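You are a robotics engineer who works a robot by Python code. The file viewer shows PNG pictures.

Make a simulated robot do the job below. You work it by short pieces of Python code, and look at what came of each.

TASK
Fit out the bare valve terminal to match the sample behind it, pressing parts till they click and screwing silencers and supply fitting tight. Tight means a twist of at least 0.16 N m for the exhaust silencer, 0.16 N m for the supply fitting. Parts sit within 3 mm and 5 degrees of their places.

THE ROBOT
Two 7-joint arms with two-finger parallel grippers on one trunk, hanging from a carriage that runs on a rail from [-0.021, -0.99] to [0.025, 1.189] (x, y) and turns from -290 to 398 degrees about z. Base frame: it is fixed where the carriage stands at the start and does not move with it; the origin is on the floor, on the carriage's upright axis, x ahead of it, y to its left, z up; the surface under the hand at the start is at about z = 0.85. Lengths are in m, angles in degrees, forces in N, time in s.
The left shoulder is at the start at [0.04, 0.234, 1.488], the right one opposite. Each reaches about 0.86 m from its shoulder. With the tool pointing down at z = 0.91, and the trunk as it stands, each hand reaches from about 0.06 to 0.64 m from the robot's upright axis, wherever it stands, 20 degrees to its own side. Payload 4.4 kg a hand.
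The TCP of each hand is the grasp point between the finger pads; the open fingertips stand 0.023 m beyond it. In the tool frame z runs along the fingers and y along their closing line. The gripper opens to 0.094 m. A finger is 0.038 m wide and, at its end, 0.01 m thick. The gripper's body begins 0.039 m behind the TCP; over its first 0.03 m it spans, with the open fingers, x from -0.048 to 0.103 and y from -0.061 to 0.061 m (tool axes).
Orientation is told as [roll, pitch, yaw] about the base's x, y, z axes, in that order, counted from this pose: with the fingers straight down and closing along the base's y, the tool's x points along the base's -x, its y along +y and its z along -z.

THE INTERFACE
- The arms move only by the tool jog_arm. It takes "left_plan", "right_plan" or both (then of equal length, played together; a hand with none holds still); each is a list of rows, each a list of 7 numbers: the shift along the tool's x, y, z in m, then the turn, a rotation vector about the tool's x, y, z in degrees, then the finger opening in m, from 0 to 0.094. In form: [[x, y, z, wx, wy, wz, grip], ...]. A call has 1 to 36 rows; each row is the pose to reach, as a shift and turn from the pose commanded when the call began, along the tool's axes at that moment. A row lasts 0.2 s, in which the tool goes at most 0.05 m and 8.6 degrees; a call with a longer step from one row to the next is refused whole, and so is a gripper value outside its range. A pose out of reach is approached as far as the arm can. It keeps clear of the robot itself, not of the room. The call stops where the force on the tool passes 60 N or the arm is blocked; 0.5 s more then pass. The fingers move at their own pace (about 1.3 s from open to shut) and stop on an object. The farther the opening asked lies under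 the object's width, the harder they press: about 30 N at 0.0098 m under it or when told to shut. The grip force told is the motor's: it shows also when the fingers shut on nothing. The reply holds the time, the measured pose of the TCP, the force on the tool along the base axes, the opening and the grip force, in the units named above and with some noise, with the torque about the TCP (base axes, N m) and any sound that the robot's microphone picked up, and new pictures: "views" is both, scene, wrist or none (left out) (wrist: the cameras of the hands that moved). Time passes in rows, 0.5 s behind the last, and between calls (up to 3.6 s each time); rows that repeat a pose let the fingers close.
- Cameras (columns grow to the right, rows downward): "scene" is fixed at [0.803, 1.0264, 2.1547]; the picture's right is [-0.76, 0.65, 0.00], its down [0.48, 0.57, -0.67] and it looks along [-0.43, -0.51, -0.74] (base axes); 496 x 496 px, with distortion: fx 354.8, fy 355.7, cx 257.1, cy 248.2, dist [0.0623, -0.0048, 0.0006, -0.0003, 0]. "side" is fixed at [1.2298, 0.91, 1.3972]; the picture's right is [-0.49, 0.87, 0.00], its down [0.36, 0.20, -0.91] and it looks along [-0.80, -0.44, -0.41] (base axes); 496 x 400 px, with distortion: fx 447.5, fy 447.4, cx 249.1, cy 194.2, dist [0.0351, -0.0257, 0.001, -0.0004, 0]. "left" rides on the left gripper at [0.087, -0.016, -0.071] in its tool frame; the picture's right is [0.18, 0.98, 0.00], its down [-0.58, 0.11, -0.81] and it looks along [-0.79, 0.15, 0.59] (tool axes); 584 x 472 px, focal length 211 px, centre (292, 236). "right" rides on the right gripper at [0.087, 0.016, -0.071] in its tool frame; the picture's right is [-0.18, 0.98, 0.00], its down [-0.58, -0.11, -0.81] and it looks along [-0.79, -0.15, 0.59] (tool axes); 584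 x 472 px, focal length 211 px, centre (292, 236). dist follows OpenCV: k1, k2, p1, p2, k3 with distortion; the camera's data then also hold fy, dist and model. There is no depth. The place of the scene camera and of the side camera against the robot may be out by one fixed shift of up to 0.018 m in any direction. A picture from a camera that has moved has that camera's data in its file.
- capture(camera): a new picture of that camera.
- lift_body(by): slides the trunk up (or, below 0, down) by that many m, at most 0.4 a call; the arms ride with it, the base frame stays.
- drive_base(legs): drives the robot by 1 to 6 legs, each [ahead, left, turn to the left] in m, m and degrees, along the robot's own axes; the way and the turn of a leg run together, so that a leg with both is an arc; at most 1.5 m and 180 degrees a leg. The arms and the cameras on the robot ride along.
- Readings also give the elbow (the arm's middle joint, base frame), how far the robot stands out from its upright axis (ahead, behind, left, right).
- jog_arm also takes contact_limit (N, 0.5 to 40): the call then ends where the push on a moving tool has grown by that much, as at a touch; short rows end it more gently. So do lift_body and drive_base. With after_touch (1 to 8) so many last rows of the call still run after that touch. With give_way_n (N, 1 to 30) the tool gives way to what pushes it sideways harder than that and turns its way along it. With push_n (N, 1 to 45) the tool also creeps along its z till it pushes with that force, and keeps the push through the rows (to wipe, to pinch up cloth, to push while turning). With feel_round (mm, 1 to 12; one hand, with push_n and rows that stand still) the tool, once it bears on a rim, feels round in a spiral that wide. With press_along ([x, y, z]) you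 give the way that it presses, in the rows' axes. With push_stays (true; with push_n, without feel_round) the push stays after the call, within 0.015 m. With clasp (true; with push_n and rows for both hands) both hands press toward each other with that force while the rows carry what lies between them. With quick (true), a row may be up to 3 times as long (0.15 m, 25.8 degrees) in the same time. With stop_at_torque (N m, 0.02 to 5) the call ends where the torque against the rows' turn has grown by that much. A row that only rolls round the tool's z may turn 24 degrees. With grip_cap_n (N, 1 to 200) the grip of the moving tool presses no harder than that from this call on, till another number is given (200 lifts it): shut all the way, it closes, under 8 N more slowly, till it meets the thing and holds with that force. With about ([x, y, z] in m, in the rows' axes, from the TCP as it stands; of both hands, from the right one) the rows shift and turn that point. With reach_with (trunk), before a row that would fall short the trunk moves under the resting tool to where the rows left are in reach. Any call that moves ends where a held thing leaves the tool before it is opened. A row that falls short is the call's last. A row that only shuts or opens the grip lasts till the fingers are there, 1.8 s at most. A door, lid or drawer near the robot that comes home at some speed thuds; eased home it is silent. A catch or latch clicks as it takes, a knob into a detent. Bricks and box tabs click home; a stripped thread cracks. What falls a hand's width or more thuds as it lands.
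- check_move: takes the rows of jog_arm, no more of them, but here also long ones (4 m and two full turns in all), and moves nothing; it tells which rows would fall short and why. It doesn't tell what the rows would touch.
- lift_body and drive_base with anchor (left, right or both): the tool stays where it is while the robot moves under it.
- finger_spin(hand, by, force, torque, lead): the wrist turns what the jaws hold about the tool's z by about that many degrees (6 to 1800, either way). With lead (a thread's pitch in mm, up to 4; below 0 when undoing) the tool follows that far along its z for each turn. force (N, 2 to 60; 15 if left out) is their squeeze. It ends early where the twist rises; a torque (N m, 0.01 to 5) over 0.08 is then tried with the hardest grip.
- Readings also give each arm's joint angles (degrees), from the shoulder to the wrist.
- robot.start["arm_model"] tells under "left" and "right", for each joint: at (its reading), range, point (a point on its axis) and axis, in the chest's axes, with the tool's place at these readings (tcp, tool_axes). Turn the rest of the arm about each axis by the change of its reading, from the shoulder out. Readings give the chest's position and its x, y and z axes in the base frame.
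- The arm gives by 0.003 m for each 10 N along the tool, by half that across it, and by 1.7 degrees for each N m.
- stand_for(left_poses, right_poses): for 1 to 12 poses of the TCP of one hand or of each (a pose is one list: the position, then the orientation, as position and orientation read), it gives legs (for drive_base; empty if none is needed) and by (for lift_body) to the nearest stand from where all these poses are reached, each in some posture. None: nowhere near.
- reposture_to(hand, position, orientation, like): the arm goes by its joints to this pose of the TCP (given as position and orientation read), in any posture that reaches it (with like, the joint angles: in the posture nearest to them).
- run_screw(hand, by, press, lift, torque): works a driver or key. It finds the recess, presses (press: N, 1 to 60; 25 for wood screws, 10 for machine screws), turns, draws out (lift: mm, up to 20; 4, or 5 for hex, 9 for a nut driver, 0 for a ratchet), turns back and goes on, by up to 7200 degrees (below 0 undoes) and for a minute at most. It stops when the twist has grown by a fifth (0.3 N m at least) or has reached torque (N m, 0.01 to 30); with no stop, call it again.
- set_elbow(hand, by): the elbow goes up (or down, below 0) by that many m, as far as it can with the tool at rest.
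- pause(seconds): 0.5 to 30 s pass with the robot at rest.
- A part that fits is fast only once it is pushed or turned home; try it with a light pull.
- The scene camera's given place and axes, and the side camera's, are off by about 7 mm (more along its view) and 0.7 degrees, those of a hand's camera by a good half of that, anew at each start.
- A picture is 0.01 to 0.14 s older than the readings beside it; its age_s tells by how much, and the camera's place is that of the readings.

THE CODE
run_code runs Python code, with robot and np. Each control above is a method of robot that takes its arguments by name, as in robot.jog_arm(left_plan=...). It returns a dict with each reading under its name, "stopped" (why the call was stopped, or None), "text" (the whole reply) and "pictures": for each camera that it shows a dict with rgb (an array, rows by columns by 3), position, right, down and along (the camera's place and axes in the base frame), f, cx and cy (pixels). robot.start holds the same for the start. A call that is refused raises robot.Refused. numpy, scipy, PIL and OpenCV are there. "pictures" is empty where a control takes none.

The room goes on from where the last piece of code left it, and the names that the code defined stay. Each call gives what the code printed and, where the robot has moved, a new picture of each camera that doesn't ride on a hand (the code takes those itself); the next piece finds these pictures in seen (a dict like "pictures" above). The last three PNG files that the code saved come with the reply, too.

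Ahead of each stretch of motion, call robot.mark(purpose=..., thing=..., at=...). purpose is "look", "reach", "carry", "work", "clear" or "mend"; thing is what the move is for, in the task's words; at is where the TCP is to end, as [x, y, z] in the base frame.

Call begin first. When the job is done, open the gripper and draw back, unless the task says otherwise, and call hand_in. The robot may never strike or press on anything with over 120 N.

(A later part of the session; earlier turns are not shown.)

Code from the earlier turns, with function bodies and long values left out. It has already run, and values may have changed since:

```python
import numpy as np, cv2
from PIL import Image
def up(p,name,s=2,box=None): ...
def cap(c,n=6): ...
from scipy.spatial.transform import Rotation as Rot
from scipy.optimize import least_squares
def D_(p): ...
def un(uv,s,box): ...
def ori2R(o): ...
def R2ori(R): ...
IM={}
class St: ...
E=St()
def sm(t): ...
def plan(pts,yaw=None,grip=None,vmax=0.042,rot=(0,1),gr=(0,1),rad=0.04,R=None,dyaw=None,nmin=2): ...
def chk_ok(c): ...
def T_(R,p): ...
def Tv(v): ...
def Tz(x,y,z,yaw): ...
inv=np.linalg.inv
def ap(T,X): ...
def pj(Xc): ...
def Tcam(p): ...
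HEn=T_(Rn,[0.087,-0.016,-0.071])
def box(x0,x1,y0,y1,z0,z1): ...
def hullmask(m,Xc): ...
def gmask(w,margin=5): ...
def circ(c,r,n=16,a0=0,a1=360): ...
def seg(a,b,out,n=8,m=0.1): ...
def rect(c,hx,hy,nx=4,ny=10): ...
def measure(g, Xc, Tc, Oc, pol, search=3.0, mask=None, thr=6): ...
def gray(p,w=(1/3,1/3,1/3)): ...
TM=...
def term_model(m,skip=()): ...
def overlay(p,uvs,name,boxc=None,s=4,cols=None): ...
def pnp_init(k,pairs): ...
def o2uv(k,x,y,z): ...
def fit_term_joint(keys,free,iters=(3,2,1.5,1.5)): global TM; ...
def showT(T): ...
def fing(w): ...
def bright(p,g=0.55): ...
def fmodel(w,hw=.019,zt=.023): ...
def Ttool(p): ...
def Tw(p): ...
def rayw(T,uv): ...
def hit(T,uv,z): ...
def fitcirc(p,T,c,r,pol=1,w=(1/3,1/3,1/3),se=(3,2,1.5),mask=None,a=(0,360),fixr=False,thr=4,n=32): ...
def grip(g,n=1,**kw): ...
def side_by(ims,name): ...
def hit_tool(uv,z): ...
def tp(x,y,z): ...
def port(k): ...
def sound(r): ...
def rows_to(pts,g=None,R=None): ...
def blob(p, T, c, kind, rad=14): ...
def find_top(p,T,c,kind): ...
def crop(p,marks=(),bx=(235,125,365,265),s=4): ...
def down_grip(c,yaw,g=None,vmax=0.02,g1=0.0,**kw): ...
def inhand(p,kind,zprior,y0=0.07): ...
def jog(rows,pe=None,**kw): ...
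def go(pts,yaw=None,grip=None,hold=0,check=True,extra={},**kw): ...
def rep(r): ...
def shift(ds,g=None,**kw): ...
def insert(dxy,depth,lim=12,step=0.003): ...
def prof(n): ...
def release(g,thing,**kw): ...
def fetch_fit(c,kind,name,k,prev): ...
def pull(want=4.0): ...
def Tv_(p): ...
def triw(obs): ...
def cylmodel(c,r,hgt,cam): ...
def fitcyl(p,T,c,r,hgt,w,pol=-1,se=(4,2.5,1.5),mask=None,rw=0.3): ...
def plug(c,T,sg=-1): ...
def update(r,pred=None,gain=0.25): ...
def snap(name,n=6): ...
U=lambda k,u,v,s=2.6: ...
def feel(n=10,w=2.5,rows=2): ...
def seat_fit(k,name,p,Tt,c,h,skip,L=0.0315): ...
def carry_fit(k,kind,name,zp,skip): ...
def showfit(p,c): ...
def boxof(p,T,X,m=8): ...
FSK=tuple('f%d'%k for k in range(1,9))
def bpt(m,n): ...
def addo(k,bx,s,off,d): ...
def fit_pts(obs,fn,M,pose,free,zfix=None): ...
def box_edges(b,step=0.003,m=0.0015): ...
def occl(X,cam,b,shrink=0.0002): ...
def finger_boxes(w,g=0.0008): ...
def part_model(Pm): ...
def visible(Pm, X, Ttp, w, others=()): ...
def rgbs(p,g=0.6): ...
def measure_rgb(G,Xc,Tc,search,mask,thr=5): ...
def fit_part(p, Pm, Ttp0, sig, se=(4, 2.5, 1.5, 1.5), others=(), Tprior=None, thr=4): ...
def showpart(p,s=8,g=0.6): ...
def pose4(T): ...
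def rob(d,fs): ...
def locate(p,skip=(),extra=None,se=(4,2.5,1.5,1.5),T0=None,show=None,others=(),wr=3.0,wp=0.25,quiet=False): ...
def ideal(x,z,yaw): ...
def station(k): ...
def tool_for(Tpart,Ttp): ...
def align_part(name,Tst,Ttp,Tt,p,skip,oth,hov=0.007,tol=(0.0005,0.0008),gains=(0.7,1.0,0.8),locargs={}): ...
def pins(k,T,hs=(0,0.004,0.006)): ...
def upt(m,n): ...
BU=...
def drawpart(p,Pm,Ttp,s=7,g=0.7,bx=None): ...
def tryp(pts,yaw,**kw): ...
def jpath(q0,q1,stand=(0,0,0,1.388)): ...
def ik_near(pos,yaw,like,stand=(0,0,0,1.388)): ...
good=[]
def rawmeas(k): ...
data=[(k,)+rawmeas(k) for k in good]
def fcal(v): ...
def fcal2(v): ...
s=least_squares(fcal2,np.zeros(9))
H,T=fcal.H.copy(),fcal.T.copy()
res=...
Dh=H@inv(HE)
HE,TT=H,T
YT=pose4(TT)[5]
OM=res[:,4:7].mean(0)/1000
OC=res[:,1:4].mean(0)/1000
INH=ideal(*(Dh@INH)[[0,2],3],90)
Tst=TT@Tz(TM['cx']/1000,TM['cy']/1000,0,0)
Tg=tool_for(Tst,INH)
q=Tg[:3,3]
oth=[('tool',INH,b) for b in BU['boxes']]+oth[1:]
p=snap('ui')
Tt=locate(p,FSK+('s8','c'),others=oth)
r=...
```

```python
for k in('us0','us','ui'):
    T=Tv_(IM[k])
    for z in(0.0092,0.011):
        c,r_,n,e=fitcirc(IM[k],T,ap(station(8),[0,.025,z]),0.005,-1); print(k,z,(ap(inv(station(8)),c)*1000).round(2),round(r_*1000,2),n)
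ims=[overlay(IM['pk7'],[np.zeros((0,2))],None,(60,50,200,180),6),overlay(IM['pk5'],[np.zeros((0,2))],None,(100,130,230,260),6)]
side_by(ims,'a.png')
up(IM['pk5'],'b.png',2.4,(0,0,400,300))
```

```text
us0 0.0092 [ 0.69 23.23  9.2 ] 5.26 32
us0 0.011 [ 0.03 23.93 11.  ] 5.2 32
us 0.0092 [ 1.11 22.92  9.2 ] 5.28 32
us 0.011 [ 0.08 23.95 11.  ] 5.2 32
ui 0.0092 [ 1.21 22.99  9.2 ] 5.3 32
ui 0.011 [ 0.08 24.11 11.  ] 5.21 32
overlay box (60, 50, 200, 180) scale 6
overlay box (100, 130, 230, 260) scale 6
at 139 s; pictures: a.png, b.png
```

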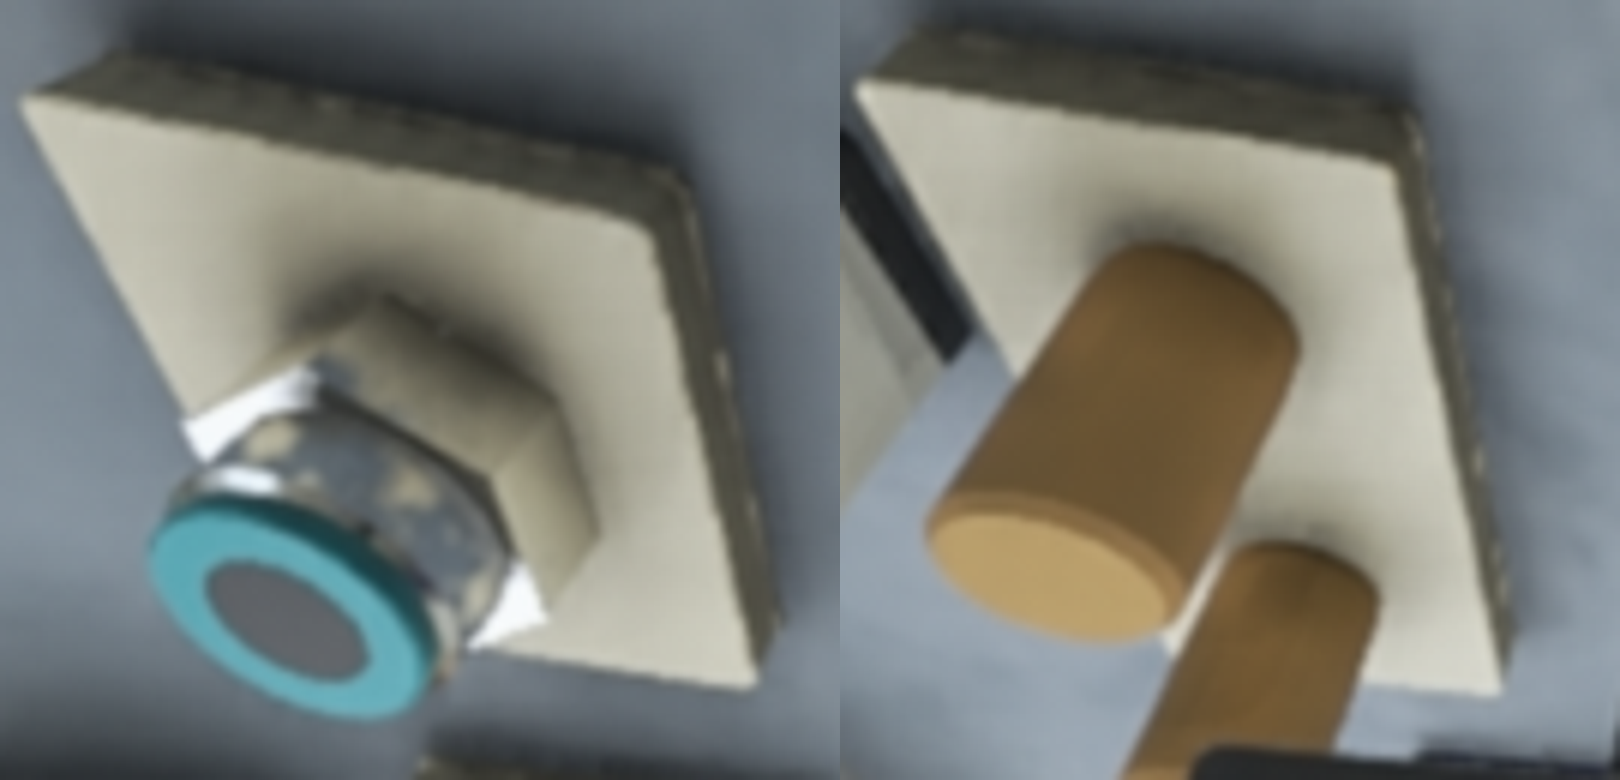

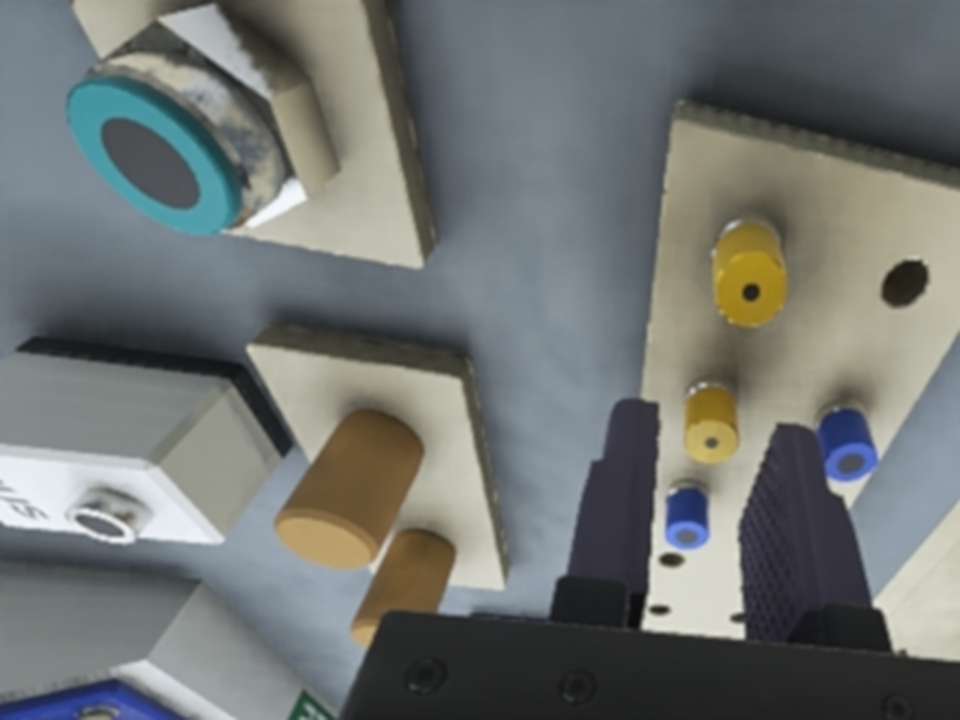

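```python
W7=lambda u,v:(Tw(IM['pk7']),un((u,v),6,(60,50))); W5=lambda u,v:(Tw(IM['pk5']),un((u,v),2.4,(0,0))); W5b=lambda u,v:(Tw(IM['pk5']),un((u-840,v),6,(100,130)))
W7f=lambda u,v:(Tw(IM['pk7']),un((u,v),2,(0,0))); W3=lambda u,v:(Tw(IM['s3']),un((u,v),2.6,(0,0))); W6=lambda u,v:(Tw(IM['pk6']),un((u,v),5,(0,45)))
print('sup top',triw([W7(287,617),W5(150,161)]))
print('hex top corners',triw([W7(493,477),W5(272,97)]),triw([W7(547,621),W5(307,196)]),triw([W7(322,377),W5(215,5)]))
print('hex bottom',triw([W7(553,398),W5(308,78)]),triw([W7(600,533),W5(338,172)]))
print('rack corner',triw([W7(757,686),W5(424,266)]))
print('sil2 top',triw([W7f(309,502),W5b(1050,577)]))
print('sil rack',triw([W7f(250,372),W5b(858,85)]))
for z in(0.897,0.899,0.901):
    T=Tw(IM['pk7']); c=hit(T,W7(287,617)[1],z); print(z,fitcirc(IM['pk7'],T,c,0.005,1,(-.5,.5,.5))[:2],fitcirc(IM['pk5'],Tw(IM['pk5']),c,0.005,1,(-.5,.5,.5),se=(6,3,1.5))[:2],fitcirc(IM['pk7'],T,c,0.009,-1,(-1,.5,.5))[1])
for z in(0.910,0.912,0.914):
    T=Tw(IM['pk5']); c=hit(T,W5b(1050,577)[1],z); print(z,fitcirc(IM['pk5'],T,c,0.0095,-1,(1,0,0))[:2],fitcirc(IM['pk6'],Tw(IM['pk6']),c,0.0095,-1,(1,0,0),se=(6,3,1.5))[:2],fitcirc(IM['s3'],Tw(IM['s3']),hit(Tw(IM['s3']),W3(338,215)[1],z),0.0095,-1,(1,0,0))[:2])
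```

```text
sup top (array([-101.13,  406.45,  894.01]), [array([ 0.3, -0.1]), array([-0.5,  0. ])])
hex top corners (array([-108.51,  420.41,  879.07]), [array([ 0.9, -0. ]), array([-1.3, -0.1])]) (array([-94.45, 420.71, 880.17]), [array([ 0.6, -0.1]), array([-0.9, -0. ])]) (array([-121.  ,  419.72,  889.02]), [array([9.2, 1. ]), array([-14. ,  -4.5])])
hex bottom (array([-107.9 ,  419.09,  862.49]), [array([ 0.3, -0. ]), array([-0.4, -0.1])]) (array([-92.22, 417.89, 860.27]), [array([ 0., -0.]), array([-0., -0.])])
rack corner (array([-76.13, 431.8 , 862.17]), [array([ 0.4, -0. ]), array([-0.5, -0. ])])
sil2 top (array([-16.85, 404.92, 903.83]), [array([-1.7,  1. ]), array([ 2.1, -1.1])])
sil rack (array([-46.32, 378.62, 862.07]), [array([-0.,  0.]), array([ 0., -0.])])
0.897 (array([-0.1027,  0.4085,  0.897 ]), np.float64(0.005746564302918981)) (array([-0.1017,  0.4089,  0.897 ]), np.float64(0.005797467595660958)) 0.009697321649645018
0.899 (array([-0.1043,  0.4102,  0.899 ]), np.float64(0.005631781127937977)) (array([-0.1026,  0.4106,  0.899 ]), np.float64(0.005679162780600913)) 0.009503627062040484
0.901 (array([-0.1058,  0.4118,  0.901 ]), np.float64(0.0055169978875280416)) (array([-0.1034,  0.4122,  0.901 ]), np.float64(0.005560544261486036)) 0.009309929505379273
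0.91 (array([-0.0225,  0.4085,  0.91  ]), np.float64(0.010887797837771659)) (array([-0.0214,  0.4086,  0.91  ]), np.float64(0.010678950655527512)) (array([0.0372, 0.4059, 0.91  ]), np.float64(0.010837553045498285))
0.912 (array([-0.0253,  0.4104,  0.912 ]), np.float64(0.010621633697658646)) (array([-0.0233,  0.4105,  0.912 ]), np.float64(0.01042814383983459)) (array([0.0363, 0.4071, 0.912 ]), np.float64(0.010669205289379272))
0.914 (array([-0.0281,  0.4123,  0.914 ]), np.float64(0.010364807658098678)) (array([-0.0252,  0.4124,  0.914 ]), np.float64(0.010178137618001112)) (array([0.0354, 0.4083, 0.914 ]), np.float64(0.01050079427294521))
at 139 s; pictures: none, as the robot has not moved
```

```python
c=np.array([-0.1013,0.407,0.895])
release(0.043,'bus module')
robot.mark(purpose='reach',thing='supply fitting',at=[c[0],c[1],0.9045])
go([[E.p[0],E.p[1],0.982],[c[0],c[1],0.975],[c[0],c[1],0.932]],YT,0.034,rad=0.03,rot=(0.12,0.85),gr=(0.2,0.8),hold=1); p=snap('sh')
T=Tw(p); c2,r_,n,e=fitcirc(p,T,c,0.0057,1,(-.5,.5,.5),se=(6,3,1.5)); print(c2,r_,n,e,p['tcp'],E.p)
uv=pj(ap(inv(T),c2))[0]; print(triw([(T,uv),W7(287,617),W5(150,161)]))
side_by([crop(p,[pj(ap(inv(T),circ(c2,r,24)[0])) for r in(r_,.0098)],bx=(240,110,350,220),s=8)],'a.png')
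```

```text
t 140.3  [0.1525, 0.4705, 0.9329] [0.0, 0.0, -91.2] F [-0.5, -0.1, -0.3] T [-0.01, 0.02, 0.01] w 0.0423 gf 0.1 q [-43, 34, 14, 109, 36, -70, -92] elb [-0.15  0.45  1.23]
    {'left_mean force': [-0.38, 0.78, -1.31]}
t 144.2  [-0.1012, 0.4058, 0.934] [0.1, -0.3, -0.9] F [-0.5, 0.6, 0.4] T [-0.01, 0.02, 0.01] w 0.0336 gf 0.1 q [-58, -12, 43, 113, 34, -64, -52] elb [-0.26  0.18  1.26]
   rows 19 meas-target mm [ 0.1 -1.2  2. ]
[-0.1011  0.4074  0.895 ] 0.0058855887484227255 32 0.034589655305285655 [-0.1015  0.407   0.9329] [-0.1013  0.4069  0.9325]
(array([-101.62,  407.33,  895.18]), [array([ 0.1, -0.5]), array([0.6, 0.6]), array([-0.7, -0.1])])
overlay box (240, 110, 350, 220) scale 8
at 144 s; pictures: scene, side, a.png
```

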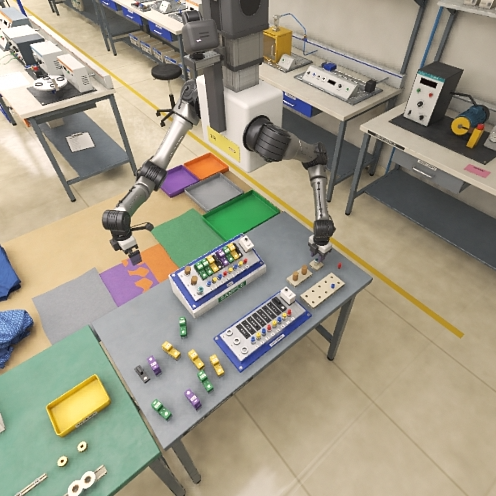

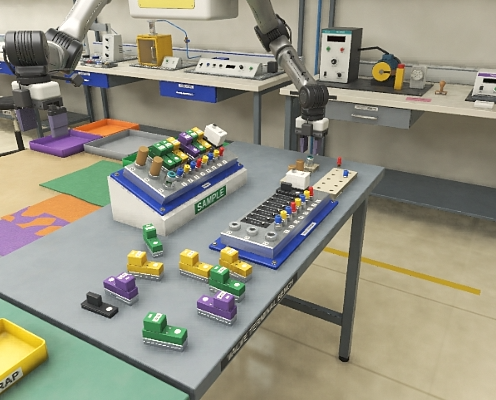

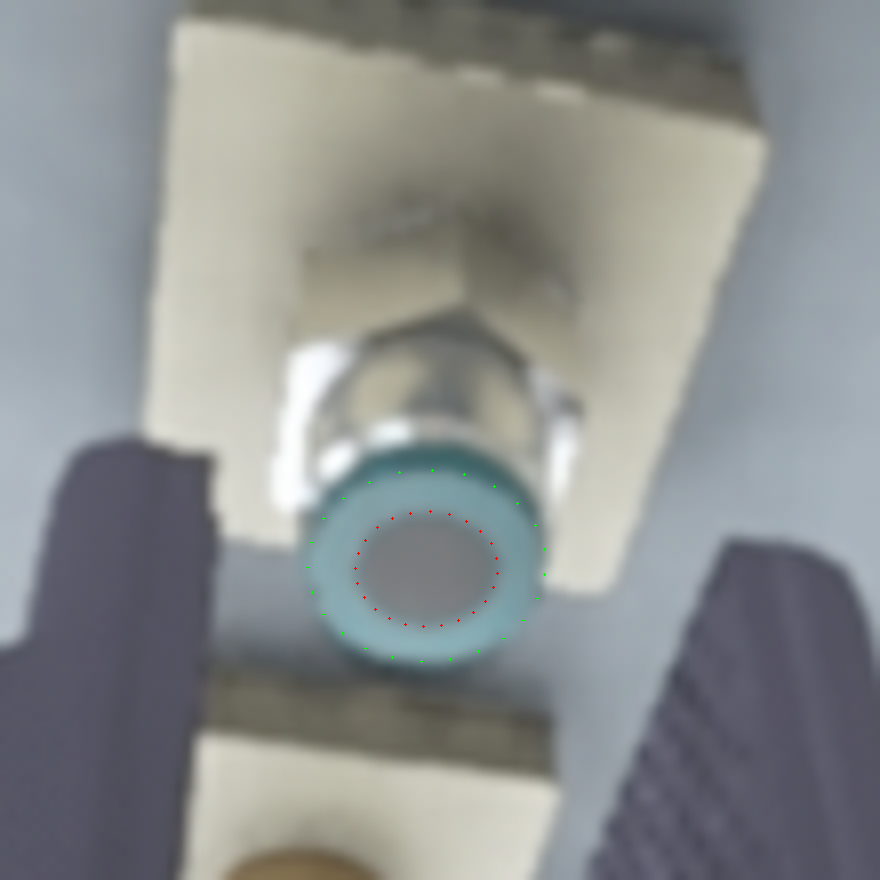

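```python
c=np.array([-0.1013,0.4074,0.8952])
for z in(0.877,0.879,0.881): print(z,[np.round((hit(T,un(uv,8,(240,110)),z)-c)*1000,1) for uv in((467,305),(290,348),(585,408))])
E.p=0.5*(E.p+p['tcp'])
go([[c[0],c[1],0.9052]],YT,0.031,vmax=0.012); p=snap('sl')
c2,r_,n,e=fitcirc(p,Tw(p),c,0.0057,1,(-.5,.5,.5),se=(6,3,1.5)); ct=ap(inv(Ttool(p)),c2); print(c2,r_,'in tool',ct*1000)
if abs(ct[0])<0.0012 and abs(ct[1])<0.002:
    r=grip(0.0) if False else jog([[0,0,0,0,0,0,0.0]],E.p.copy()); p=snap('sc')
    for dz in(-0.001,0,0.001): print(fitcirc(p,HE,ct+[0,0,dz],0.0057,1,(-.5,.5,.5),se=(4,2,1.5)))
side_by([crop(IM['sl'],bx=(250,140,340,250),s=6),crop(p,bx=(250,140,340,250),s=6)],'a.png')
```

```text
0.877 [array([-13. ,   1.2, -18.2]), array([ -6.6, -12.8, -18.2]), array([ -5.3,  13.2, -18.2])]
0.879 [array([-14.2,   0.9, -16.2]), array([ -7.9, -12.9, -16.2]), array([ -6.6,  12.8, -16.2])]
0.881 [array([-15.3,   0.6, -14.2]), array([ -9.2, -12.9, -14.2]), array([ -7.8,  12.3, -14.2])]
t 145.5  [-0.0999, 0.4065, 0.9044] [0.0, -0.3, -0.9] F [-0.2, -0.6, 0.6] T [-0.01, 0.0, 0.01] w 0.0308 gf 0.1 q [-56, -11, 42, 108, 33, -61, -53] elb [-0.25  0.18  1.25]
   rows 4 meas-target mm [ 1.4 -0.9 -0.8]
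[-0.1004  0.4085  0.8952] 0.005987107280927461 in tool [0.4522 1.2258 8.9522]
t 146.5  [-0.0999, 0.4066, 0.9044] [0.0, -0.3, -0.9] F [-0.1, 0.5, 0.1] T [-0.02, 0.0, -0.03] w 0.0207 gf 30.1 q [-56, -11, 42, 108, 33, -61, -53] elb [-0.25  0.18  1.25]
    {'left_mean force': [0.12, 0.35, -0.18]}
(array([ 0.0016, -0.0001,  0.008 ]), np.float64(0.0058811940658109055), np.int64(28), np.float64(0.05354244368792481))
(array([0.0005, 0.0002, 0.009 ]), np.float64(0.005952483280488213), np.int64(28), np.float64(0.05348957585407324))
(array([-0.0005,  0.0004,  0.01  ]), np.float64(0.00602380790592898), np.int64(28), np.float64(0.053491569817841644))
overlay box (250, 140, 340, 250) scale 6
overlay box (250, 140, 340, 250) scale 6
at 147 s; pictures: scene, side, a.png
```

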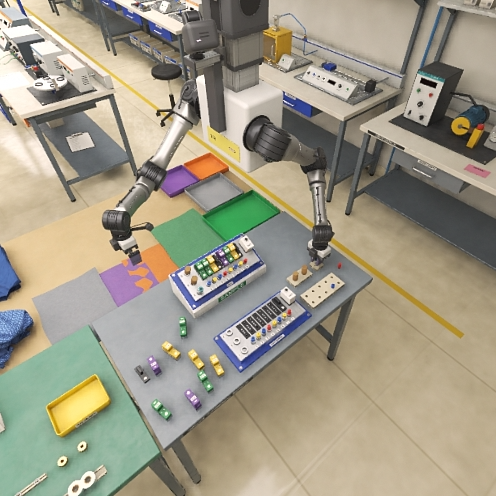

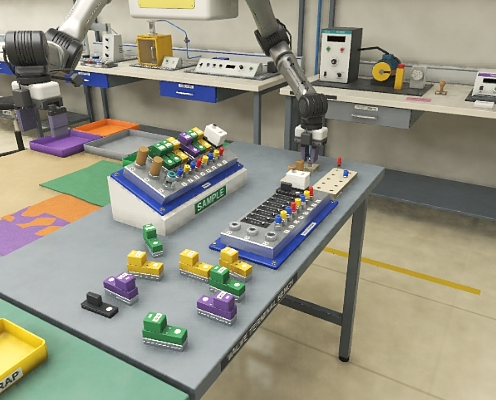

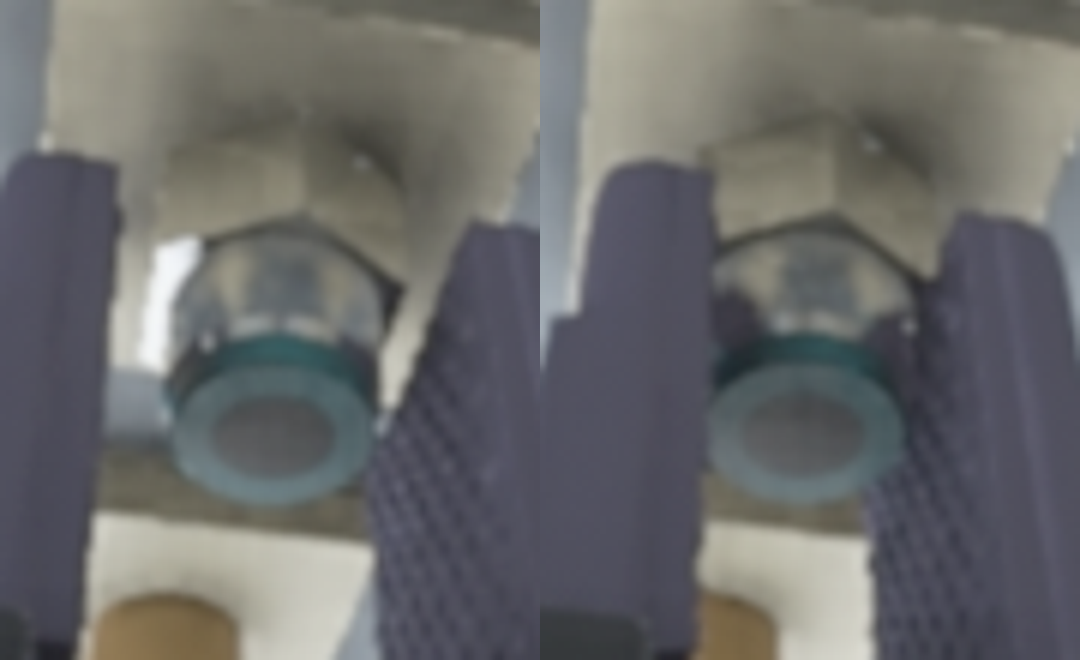

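```python
c=np.array([0.001,0,0.0085]); h=tp(TM['bx'],TM['b1'],TM['bh']); print(h)
robot.mark(purpose='carry',thing='supply fitting to port 1 of the end block',at=[h[0],h[1],0.953])
go([[E.p[0],E.p[1],0.985],[0.08,0.45,1.012],[h[0]+c[0],h[1],1.005],[h[0]+c[0],h[1],0.964]],YT,rad=0.035,hold=1); p=snap('ss')
FIT=[('term',Tz(-0.027*k,0.062,0,0),(-.009,.009,-.009,.009,0,.034)) for k in range(8)]
oth=FIT+[('tool',np.eye(4),(-.014,.016,-.015,.015,0.008,.054))]
Tt=locate(p,FSK+('s8','c'),others=oth,show='b.png'); c_,r_,n,e=fitcirc(p,HE,c,0.0057,1,(-.5,.5,.5),se=(4,2,1.5)); print(c_,E.p)
mk=[pj(ap(inv(HE),circ(c+[0,0,dz],r,24)[0])) for dz,r in((0,.0098),(0.033,.0125),(0.043,.008))]+[pj(ap(inv(Tv_(p)),circ(h,.0087,24)[0]))]
side_by([crop(p,mk,bx=(255,125,335,235),s=9)],'a.png')
```

```text
[0.4346 0.5321 0.9018]
t 150.8  [0.4323, 0.5334, 0.9636] [0.0, -0.3, -0.9] F [0.1, 0.6, -1.0] T [-0.01, 0.01, 0.01] w 0.0207 gf 29.7 q [12, 23, 19, 72, 17, -91, -25] elb [0.14 0.39 1.15]
   rows 20 meas-target mm [-3.3  1.3 -0.4]
locate n 102 med 0.165 bias -0.36 tcp vis [432.98 533.   963.14] [-0.06 -0.27 -1.08] vis-read [-0.  -0.4 -0.6] [ 0.   -0.04 -0.13]
overlay box (88, 0, 267, 173) scale 4
[0.0009 0.     0.0085] [0.4347 0.5326 0.9639]
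overlay box (255, 125, 335, 235) scale 9
at 151 s; pictures: scene, side, b.png, a.png
```

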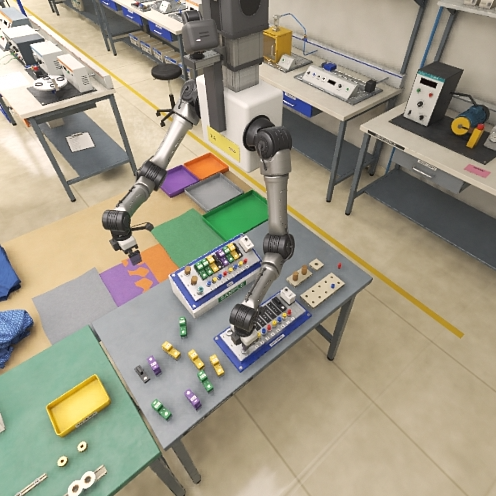

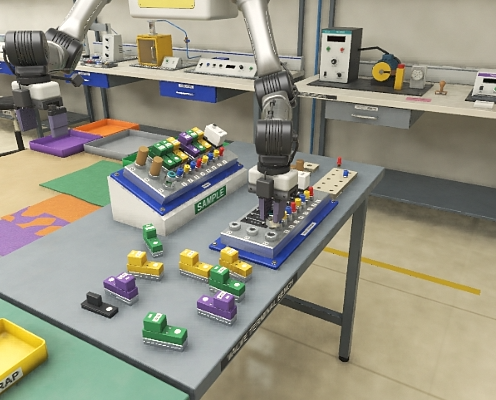

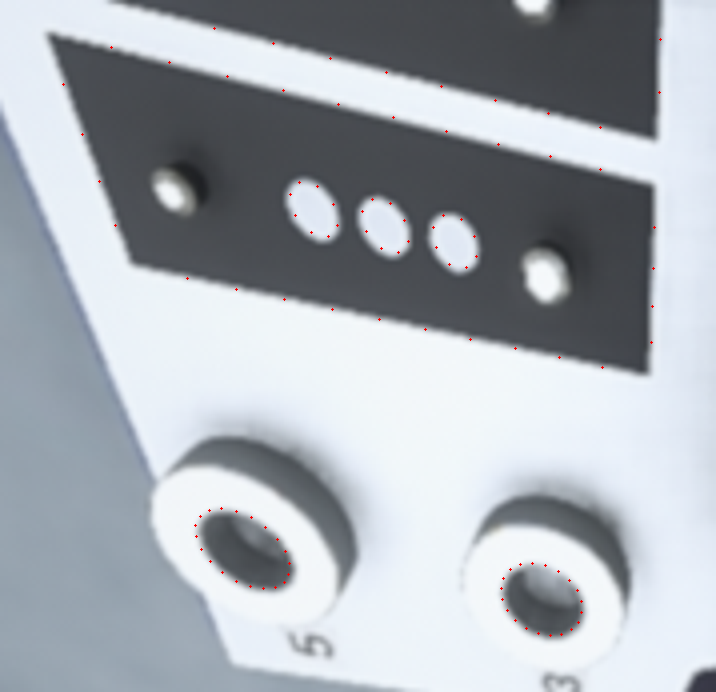

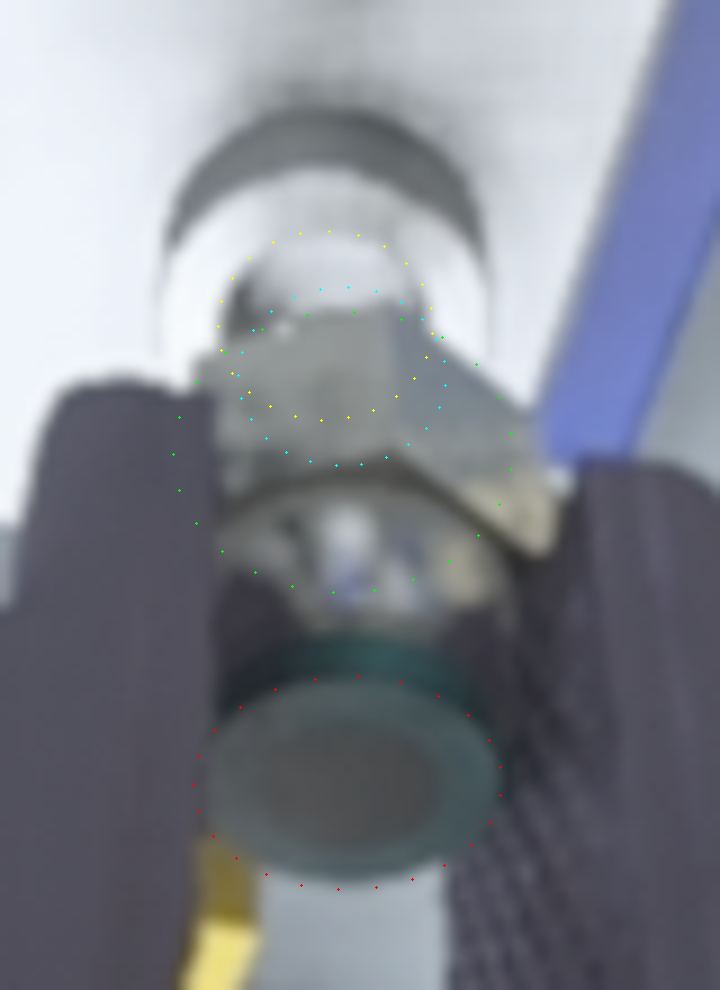

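```python
def port_fit(name,r,keys,x0):
    x=np.array(x0,float)
    for se in(2.5,1.5,1.5):
        ms=[]
        for k in keys:
            p_=IM[k]; T=p_['CT']; X,Tn,O=circ(x[:3]/1000,x[3]/1000,24); u,n,ok=measure(gray(p_),ap(T,X),Tn@T[:3,:3].T,O@T[:3,:3].T,np.ones(24),se,gmask(p_['w']),15)
            if k in('ss',) and name=='b1': ok[:]=False
            ms.append((T,u,n,ok))
        s=least_squares(lambda v:np.concatenate([(((pj(ap(T,circ(v[:3]/1000,v[3]/1000,24)[0]))-u)*n).sum(1)-0.35)[ok] for T,u,n,ok in ms]),x,loss='cauchy',f_scale=0.25); x=s.x
    print(name,x.round(2),[int(m[3].sum()) for m in ms],np.median(abs(s.fun)).round(2)); return x
keys=['s0','s1','s6','s7','fit2h','fit3h','b1h','us0','ss']
BP={n:port_fit(n,r,keys,[TM['bx'],TM[n],TM['bh'],r]) for n,r in(('b5',6.8),('b3',6.8),('b1',8.8))}
```

```text
b5 [ 45.95 -27.98  10.71   6.87] [24, 24, 24, 24, 24, 24, 24, 24, 24] 0.13
b3 [45.85 19.85 10.91  6.84] [24, 24, 22, 24, 20, 14, 24, 13, 24] 0.15
b1 [45.44 67.62 11.14  8.68] [22, 24, 0, 1, 0, 0, 0, 0, 0] 0.08
at 151 s; pictures: none, as the robot has not moved
```

```python
TM.update(bx=45.95,b5=-28.,b3=19.9,b1=67.85,bh=10.8,br=6.85,br1=8.75)
h=tp(TM['bx'],TM['b1'],TM['bh']); SK=FSK+('s8','c')
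Tt=locate(p,SK,others=oth); tip=ap(Tt,c+[0,0,0.043]); e=h-tip; print('tip-hole',-e*1000)
robot.mark(purpose='work',thing='set supply fitting on its thread',at=[h[0],h[1],0.953])
d=np.r_[e[:2]*0.75,-0.005]; shift([d*[.7,.7,.5],d]); p=snap('ss2'); Tt=locate(p,SK+('b1',),others=oth); tip=ap(Tt,c+[0,0,0.043]); e=h-tip; print('tip-hole',-e*1000)
if np.hypot(*e[:2])<0.0015:
    r=insert(e[:2]*0.8,0.016,lim=4,step=0.0015); p=snap('ss3'); Tt=locate(p,SK+('b1',),others=oth); print('top in terminal',ap(inv(TT)@Tt,c)*1000)
ps=cap('side',6); im=Image.fromarray(ps['rgb']).crop((245,190,300,250)).resize((660,720),Image.LANCZOS)
side_by([crop(p,bx=(255,125,335,235),s=6),im],'a.png')
```

```text
locate n 102 med 0.109 bias -0.29 tcp vis [432.94 533.11 963.36] [-0.07 -0.26 -1.06] vis-read [-0.1 -0.3 -0.4] [-0.   -0.03 -0.12]
tip-hole [-3.2014  0.7026 10.7374]
t 151.6  [0.4362, 0.5327, 0.9591] [0.0, -0.3, -0.9] F [-0.4, 0.6, -0.6] T [0.01, 0.02, -0.03] w 0.0207 gf 30.1 q [13, 23, 19, 70, 17, -90, -25] elb [0.14 0.39 1.15]
locate n 98 med 0.109 bias -0.3 tcp vis [436.21 532.74 958.93] [-0.1  -0.31 -1.05] vis-read [ 0.1  0.2 -0.2] [-0.01 -0.02 -0.08]
tip-hole [0.1105 0.3038 6.3068]
t 154.1 STOP stopped in row 10 (left hand): the force on the tool changed by as much as was asked; the commanded pose now lies on the row's line, as far along as the tool got [0.4364, 0.531, 0.9473] [0.0, -0.3, -0.9] F [0.3, 2.9, -1.0] T [0.05, -0.02, 0.02] w 0.0207 gf 30.5 q [13, 23, 19, 68, 16, -88, -26] elb [0.14 0.39 1.15]
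    {'stopped in row 10 (left hand)': "the force on the tool changed by as much as was asked; the commanded pose now lies on the row's line, as far along as the tool got"}
locate n 98 med 0.145 bias -0.27 tcp vis [437.36 532.24 946.69] [-0.02 -0.3  -1.04] vis-read [ 0.6  0.3 -0.6] [-0.01 -0.04 -0.11]
top in terminal [46.9848 67.7631 47.8644]
overlay box (255, 125, 335, 235) scale 6
at 154 s; pictures: scene, side, a.png
```

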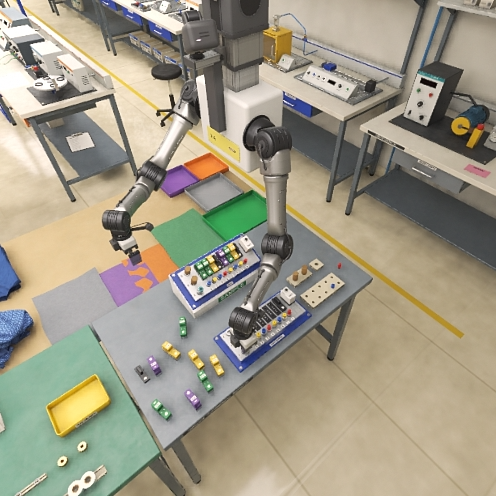

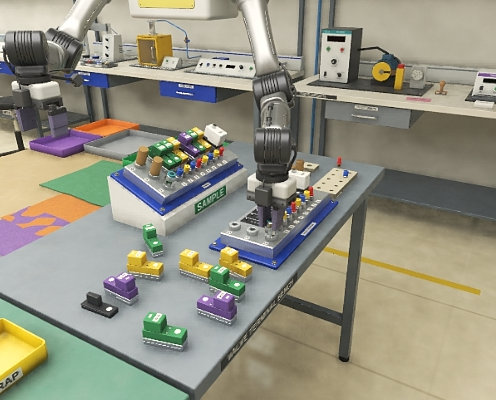

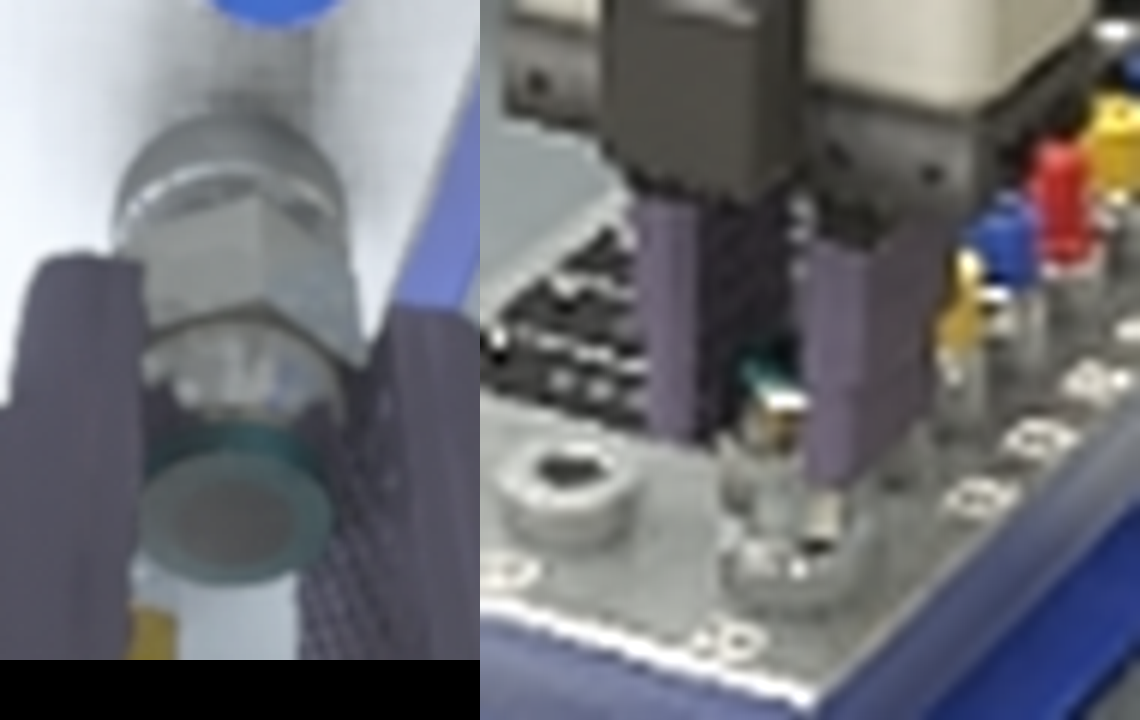

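```python
robot.mark(purpose='work',thing='screw supply fitting tight',at=[h[0],h[1],0.943])
E.contact=True; r=shift([[-0.0012,0.0004,-0.0015]]); E.contact=False
p=snap('ss4'); Tt=locate(p,SK+('b1',),others=oth); print('tcp in terminal',ap(inv(TT),Tt[:3,3])*1000, 'top',ap(inv(TT)@Tt,fitcirc(p,HE,c,0.0057,1,(-.5,.5,.5),se=(4,2,1.5))[0])*1000)
```

```text
t 154.6  [0.4364, 0.531, 0.9473] [0.0, -0.4, -0.9] F [2.8, 1.0, 2.3] T [0.0, 0.01, 0.0] w 0.0207 gf 30.2 q [13, 23, 19, 68, 17, -88, -26] elb [0.14 0.39 1.15]
locate n 98 med 0.134 bias -0.27 tcp vis [437.32 532.23 946.69] [-0.03 -0.38 -1.05] vis-read [ 0.8  0.2 -0.4] [-0.01 -0.03 -0.12]
tcp in terminal [47.9061 67.7556 56.3668] top [48.4426 66.9545 47.8706]
at 155 s; pictures: scene, side
```

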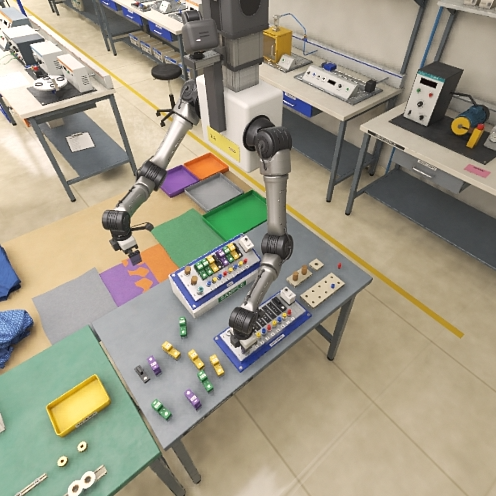

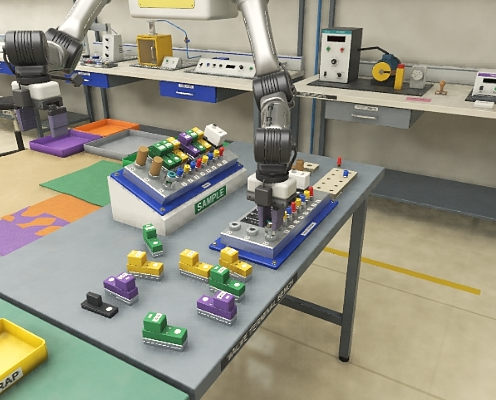

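```python
def spin(by,**kw):
    r=rep(robot.finger_spin(hand='left',by=by,**kw)); update(r,None); E.R=ori2R(r['left_orientation']); E.g=r['left_grip_width']; return r
r=spin(360,force=15,lead=1.5,torque=0.23); print(r['text'][-600:])
p=snap('ss5'); Tt=locate(p,SK+('b1',),others=oth,show='b.png'); print('tcp in terminal',ap(inv(TT),Tt[:3,3])*1000)
side_by([crop(p,bx=(245,125,345,235),s=7)],'a.png')
```

```text
t 180.2  [0.4373, 0.5308, 0.9456] [0.1, 0.0, -1.4] F [-0.2, -0.3, 0.3] T [-0.01, -0.01, 0.02] w 0.0334 gf 0.1 q [11, 30, 6, 67, 28, -84, -18] elb [0.13 0.42 1.17]
    {'left_mean force': [0.04, 0.01, -0.15], 'fingers rolled': 360.0, 'strokes': 4}
sition: [0.5777, 0.0165, 1.1229]
right_orientation: [0.1, 0.0, 0.0]
right_contact_force: [-0.7, 0.5, 0.8]
right_mean force: [0.27, 0.18, 0.25]
right_ft_torque: [-0.02, 0.0, -0.01]
right_grip_width: 0.0939
right_grasp_force: 0.1
right_joint angles: [47.5, -3.0, -44.8, 65.4, 30.5, -102.6, 42.8]
right_elbow: [0.3292, -0.1941, 1.2385]
trunk travel left (down, up): [-0.612, 0.158]
robot x, y, heading: [0.0011, -0.0011, -0.1]
stands out: [0.633, 0.094, 0.58, 0.3]
chest position: [0.0006, -0.0009, 1.4746]
chest axes: [[1.0, 0.0, 0.0], [0.0, 1.0, 0.0], [0.0, 0.0, 1.0]]
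fingers rolled: 360.0
strokes: 4
locate n 100 med 0.124 bias -0.28 tcp vis [437.31 532.24 944.28] [ 0.07 -0.08 -1.48] vis-read [ 0.   0.3 -0.5] [-0.04 -0.03 -0.07]
overlay box (61, 0, 263, 185) scale 4
tcp in terminal [47.8916 67.7653 53.9584]
overlay box (245, 125, 345, 235) scale 7
at 180 s; pictures: scene, side, b.png, a.png
```

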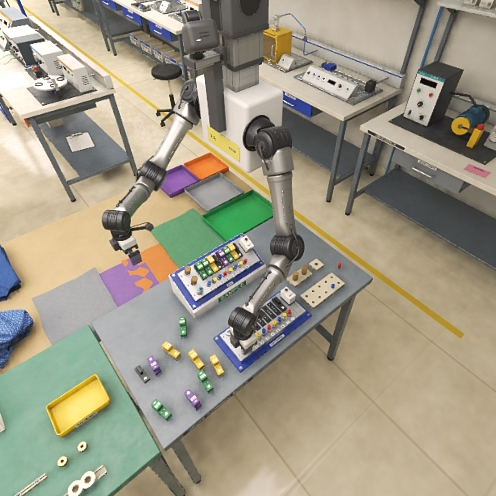

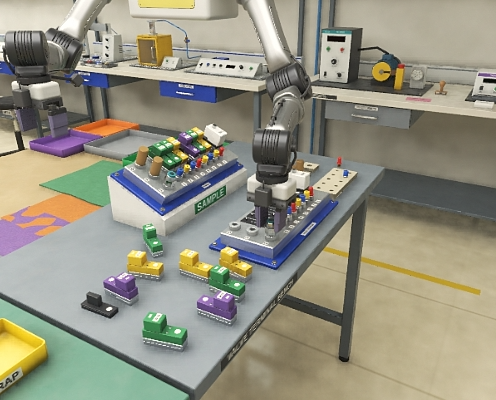

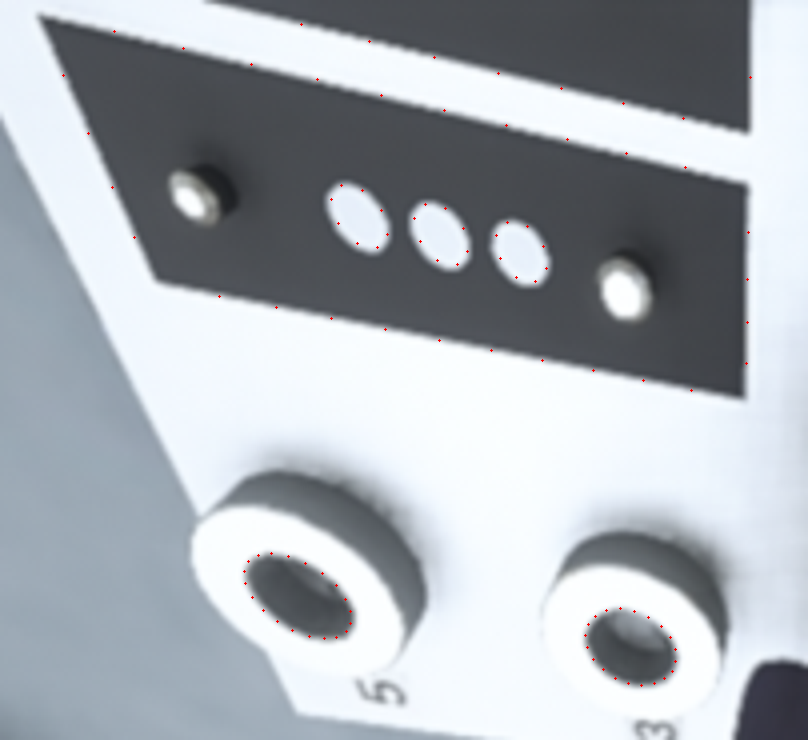

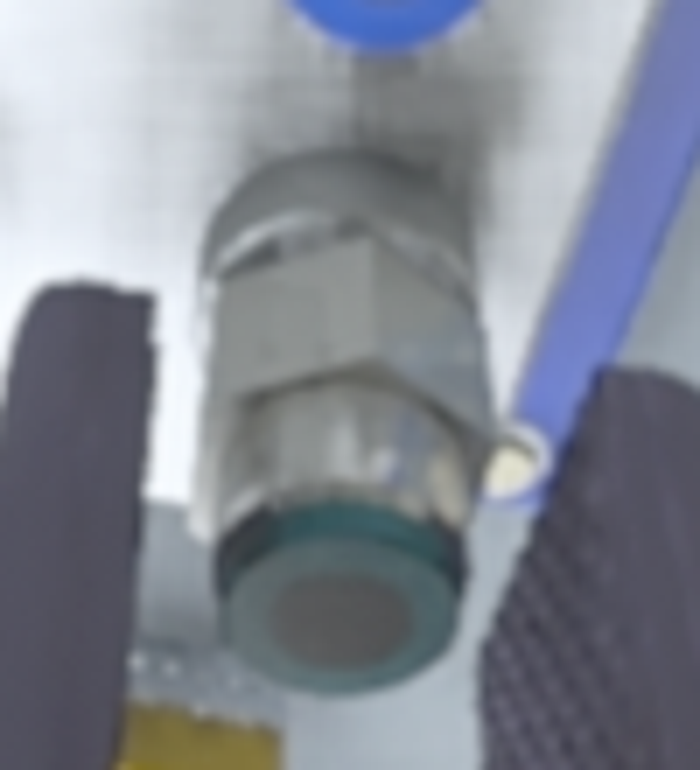

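```python
def top_on_axis(p,ax,z0,r=0.0057,w=(-.5,.5,.5),pol=1,se=(3,2,1.5),**kw):
    T=inv(p['CT']); c_,r_,n,e=fitcirc(p,T,[ax[0]/1000,ax[1]/1000,z0/1000],r,pol,w,se=se,thr=1.0,**kw); o=T[:3,3]; d=c_-o
    t=((np.array(ax)/1000-o[:2])@d[:2])/(d[:2]@d[:2]); X=(o+t*d)*1000; print('top on axis',X.round(2),'r',round(r_*1000,2),n,round(e,2)); return X
for k,z in(('ss3',48.5),('ss4',48.5),('ss5',46.5)): top_on_axis(IM[k],(45.95,67.85),z,0.0098,(-1,.5,.5),-1)
top_on_axis(IM['ss5'],(45.95,67.85),46.5);
```

```text
top on axis [45.93 67.94 48.32] r 9.21 12 0.17
top on axis [46.28 66.13 48.93] r 11.03 11 0.18
top on axis [46.09 67.14 46.52] r 9.68 17 0.25
top on axis [46.   67.59 47.29] r 5.94 32 0.09
at 180 s; pictures: none, as the robot has not moved
```

```python
e=h-Tt[:3,3]; r=shift([[e[0],e[1],0.0004]],g=0.029)
r=spin(1260,force=15,lead=1.5,torque=0.23); print(r['text'][-200:])
p=snap('ss6'); Tt=locate(p,SK+('b1',),others=oth); print('tcp in terminal',ap(inv(TT),Tt[:3,3])*1000)
top_on_axis(p,(45.95,67.85),44.5)
side_by([crop(p,bx=(245,125,345,235),s=7)],'a.png')
```

```text
t 181.1  [0.4344, 0.5315, 0.9449] [0.1, 0.1, -1.4] F [-0.6, 0.0, -0.1] T [-0.02, -0.01, -0.01] w 0.0294 gf 0.1 q [11, 30, 6, 68, 28, -84, -18] elb [0.13 0.43 1.16]
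t 250.8  [0.4365, 0.5314, 0.9401] [0.5, -0.2, -152.0] F [-0.2, 0.7, 0.5] T [-0.02, 0.02, 0.0] w 0.0341 gf 0.1 q [20, 52, -39, 66, 61, -65, -150] elb [0.15 0.52 1.25]
    {'left_mean force': [-0.17, 0.2, 0.09], 'fingers rolled': 1230.0, 'strokes': 8}
.0011, -0.0011, -0.1]
stands out: [0.633, 0.094, 0.615, 0.3]
chest position: [0.0006, -0.0009, 1.4746]
chest axes: [[1.0, 0.0, 0.0], [0.0, 1.0, 0.0], [0.0, 0.0, 1.0]]
fingers rolled: 1230.0
strokes: 8
locate n 53 med 0.152 bias -0.13 tcp vis [436.16 532.77 939.96] [   0.37   -0.21 -151.97] vis-read [-0.1  0.2 -0.1] [-0.01 -0.    0.  ]
tcp in terminal [46.7292 68.2754 49.64  ]
top on axis [46.02 67.77 42.32] r 5.66 32 0.04
overlay box (245, 125, 345, 235) scale 7
at 251 s; pictures: scene, side, a.png
```

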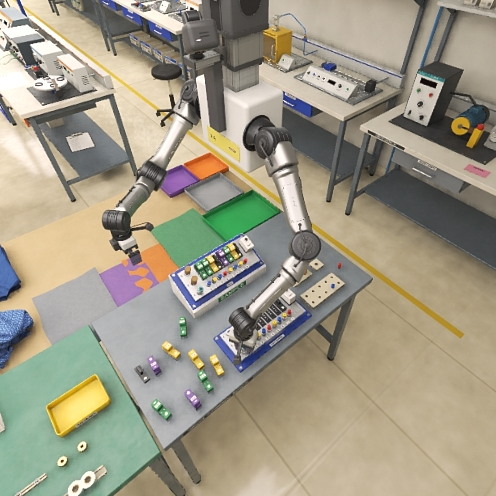

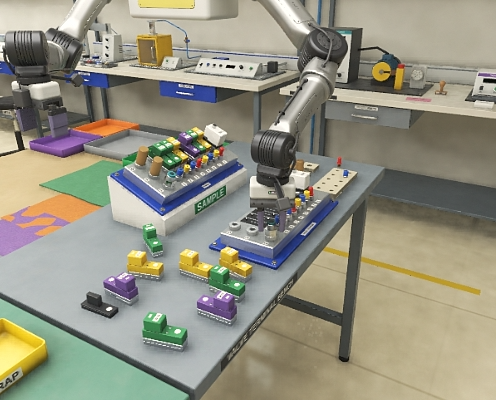

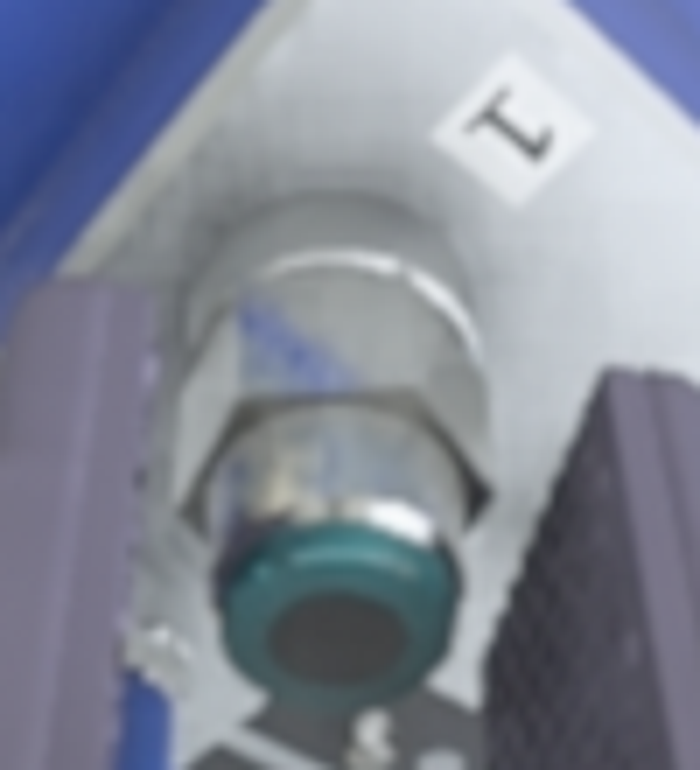

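```python
print([l for l in r['text'].split('\n') if not l.startswith(('left_','right_'))])
r=spin(720,force=15,lead=1.5,torque=0.23); print([l for l in r['text'].split('\n') if not l.startswith(('left_','right_'))])
p=snap('ss7'); Tt=locate(p,SK+('b1',),others=oth); print('tcp in terminal',ap(inv(TT),Tt[:3,3])*1000)
top_on_axis(p,(45.95,67.85),41.5)
side_by([crop(p,bx=(245,125,345,235),s=7)],'a.png')
```

```text
['time_s: 250.8', 'trunk travel left (down, up): [-0.612, 0.158]', 'robot x, y, heading: [0.0011, -0.0011, -0.1]', 'stands out: [0.633, 0.094, 0.615, 0.3]', 'chest position: [0.0006, -0.0009, 1.4746]', 'chest axes: [[1.0, 0.0, 0.0], [0.0, 1.0, 0.0], [0.0, 0.0, 1.0]]', 'fingers rolled: 1230.0', 'strokes: 8']
t 286.1 STOP the twist at the wrist rose to the torque asked for [0.4367, 0.5311, 0.941] [-0.2, -0.7, -95.8] F [-0.4, -0.9, 0.0] T [-0.01, 0.02, -0.02] w 0.0334 gf 0.1 q [17, 50, -32, 66, 57, -68, -96] elb [0.14 0.51 1.24]
    {'left_mean force': [0.31, -0.13, -0.09], 'fingers rolled': 301.0, 'strokes': 4}
['time_s: 286.1', 'trunk travel left (down, up): [-0.612, 0.158]', 'robot x, y, heading: [0.0011, -0.0011, -0.1]', 'stands out: [0.633, 0.094, 0.649, 0.3]', 'chest position: [0.0006, -0.0009, 1.4746]', 'chest axes: [[1.0, 0.0, 0.0], [0.0, 1.0, 0.0], [0.0, 0.0, 1.0]]', 'fingers rolled: 301.0', 'strokes: 4', 'stopped: the twist at the wrist rose to the torque asked for']
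locate n 229 med 0.155 bias -0.23 tcp vis [436.08 532.39 940.07] [ -0.27  -0.88 -95.79] vis-read [ 0.1  0.3 -0.9] [-0.05 -0.15 -0.01]
tcp in terminal [46.6595 67.898  49.7475]
top on axis [46.62 67.93 42.2 ] r 5.97 32 0.06
overlay box (245, 125, 345, 235) scale 7
at 286 s; pictures: scene, side, a.png
```

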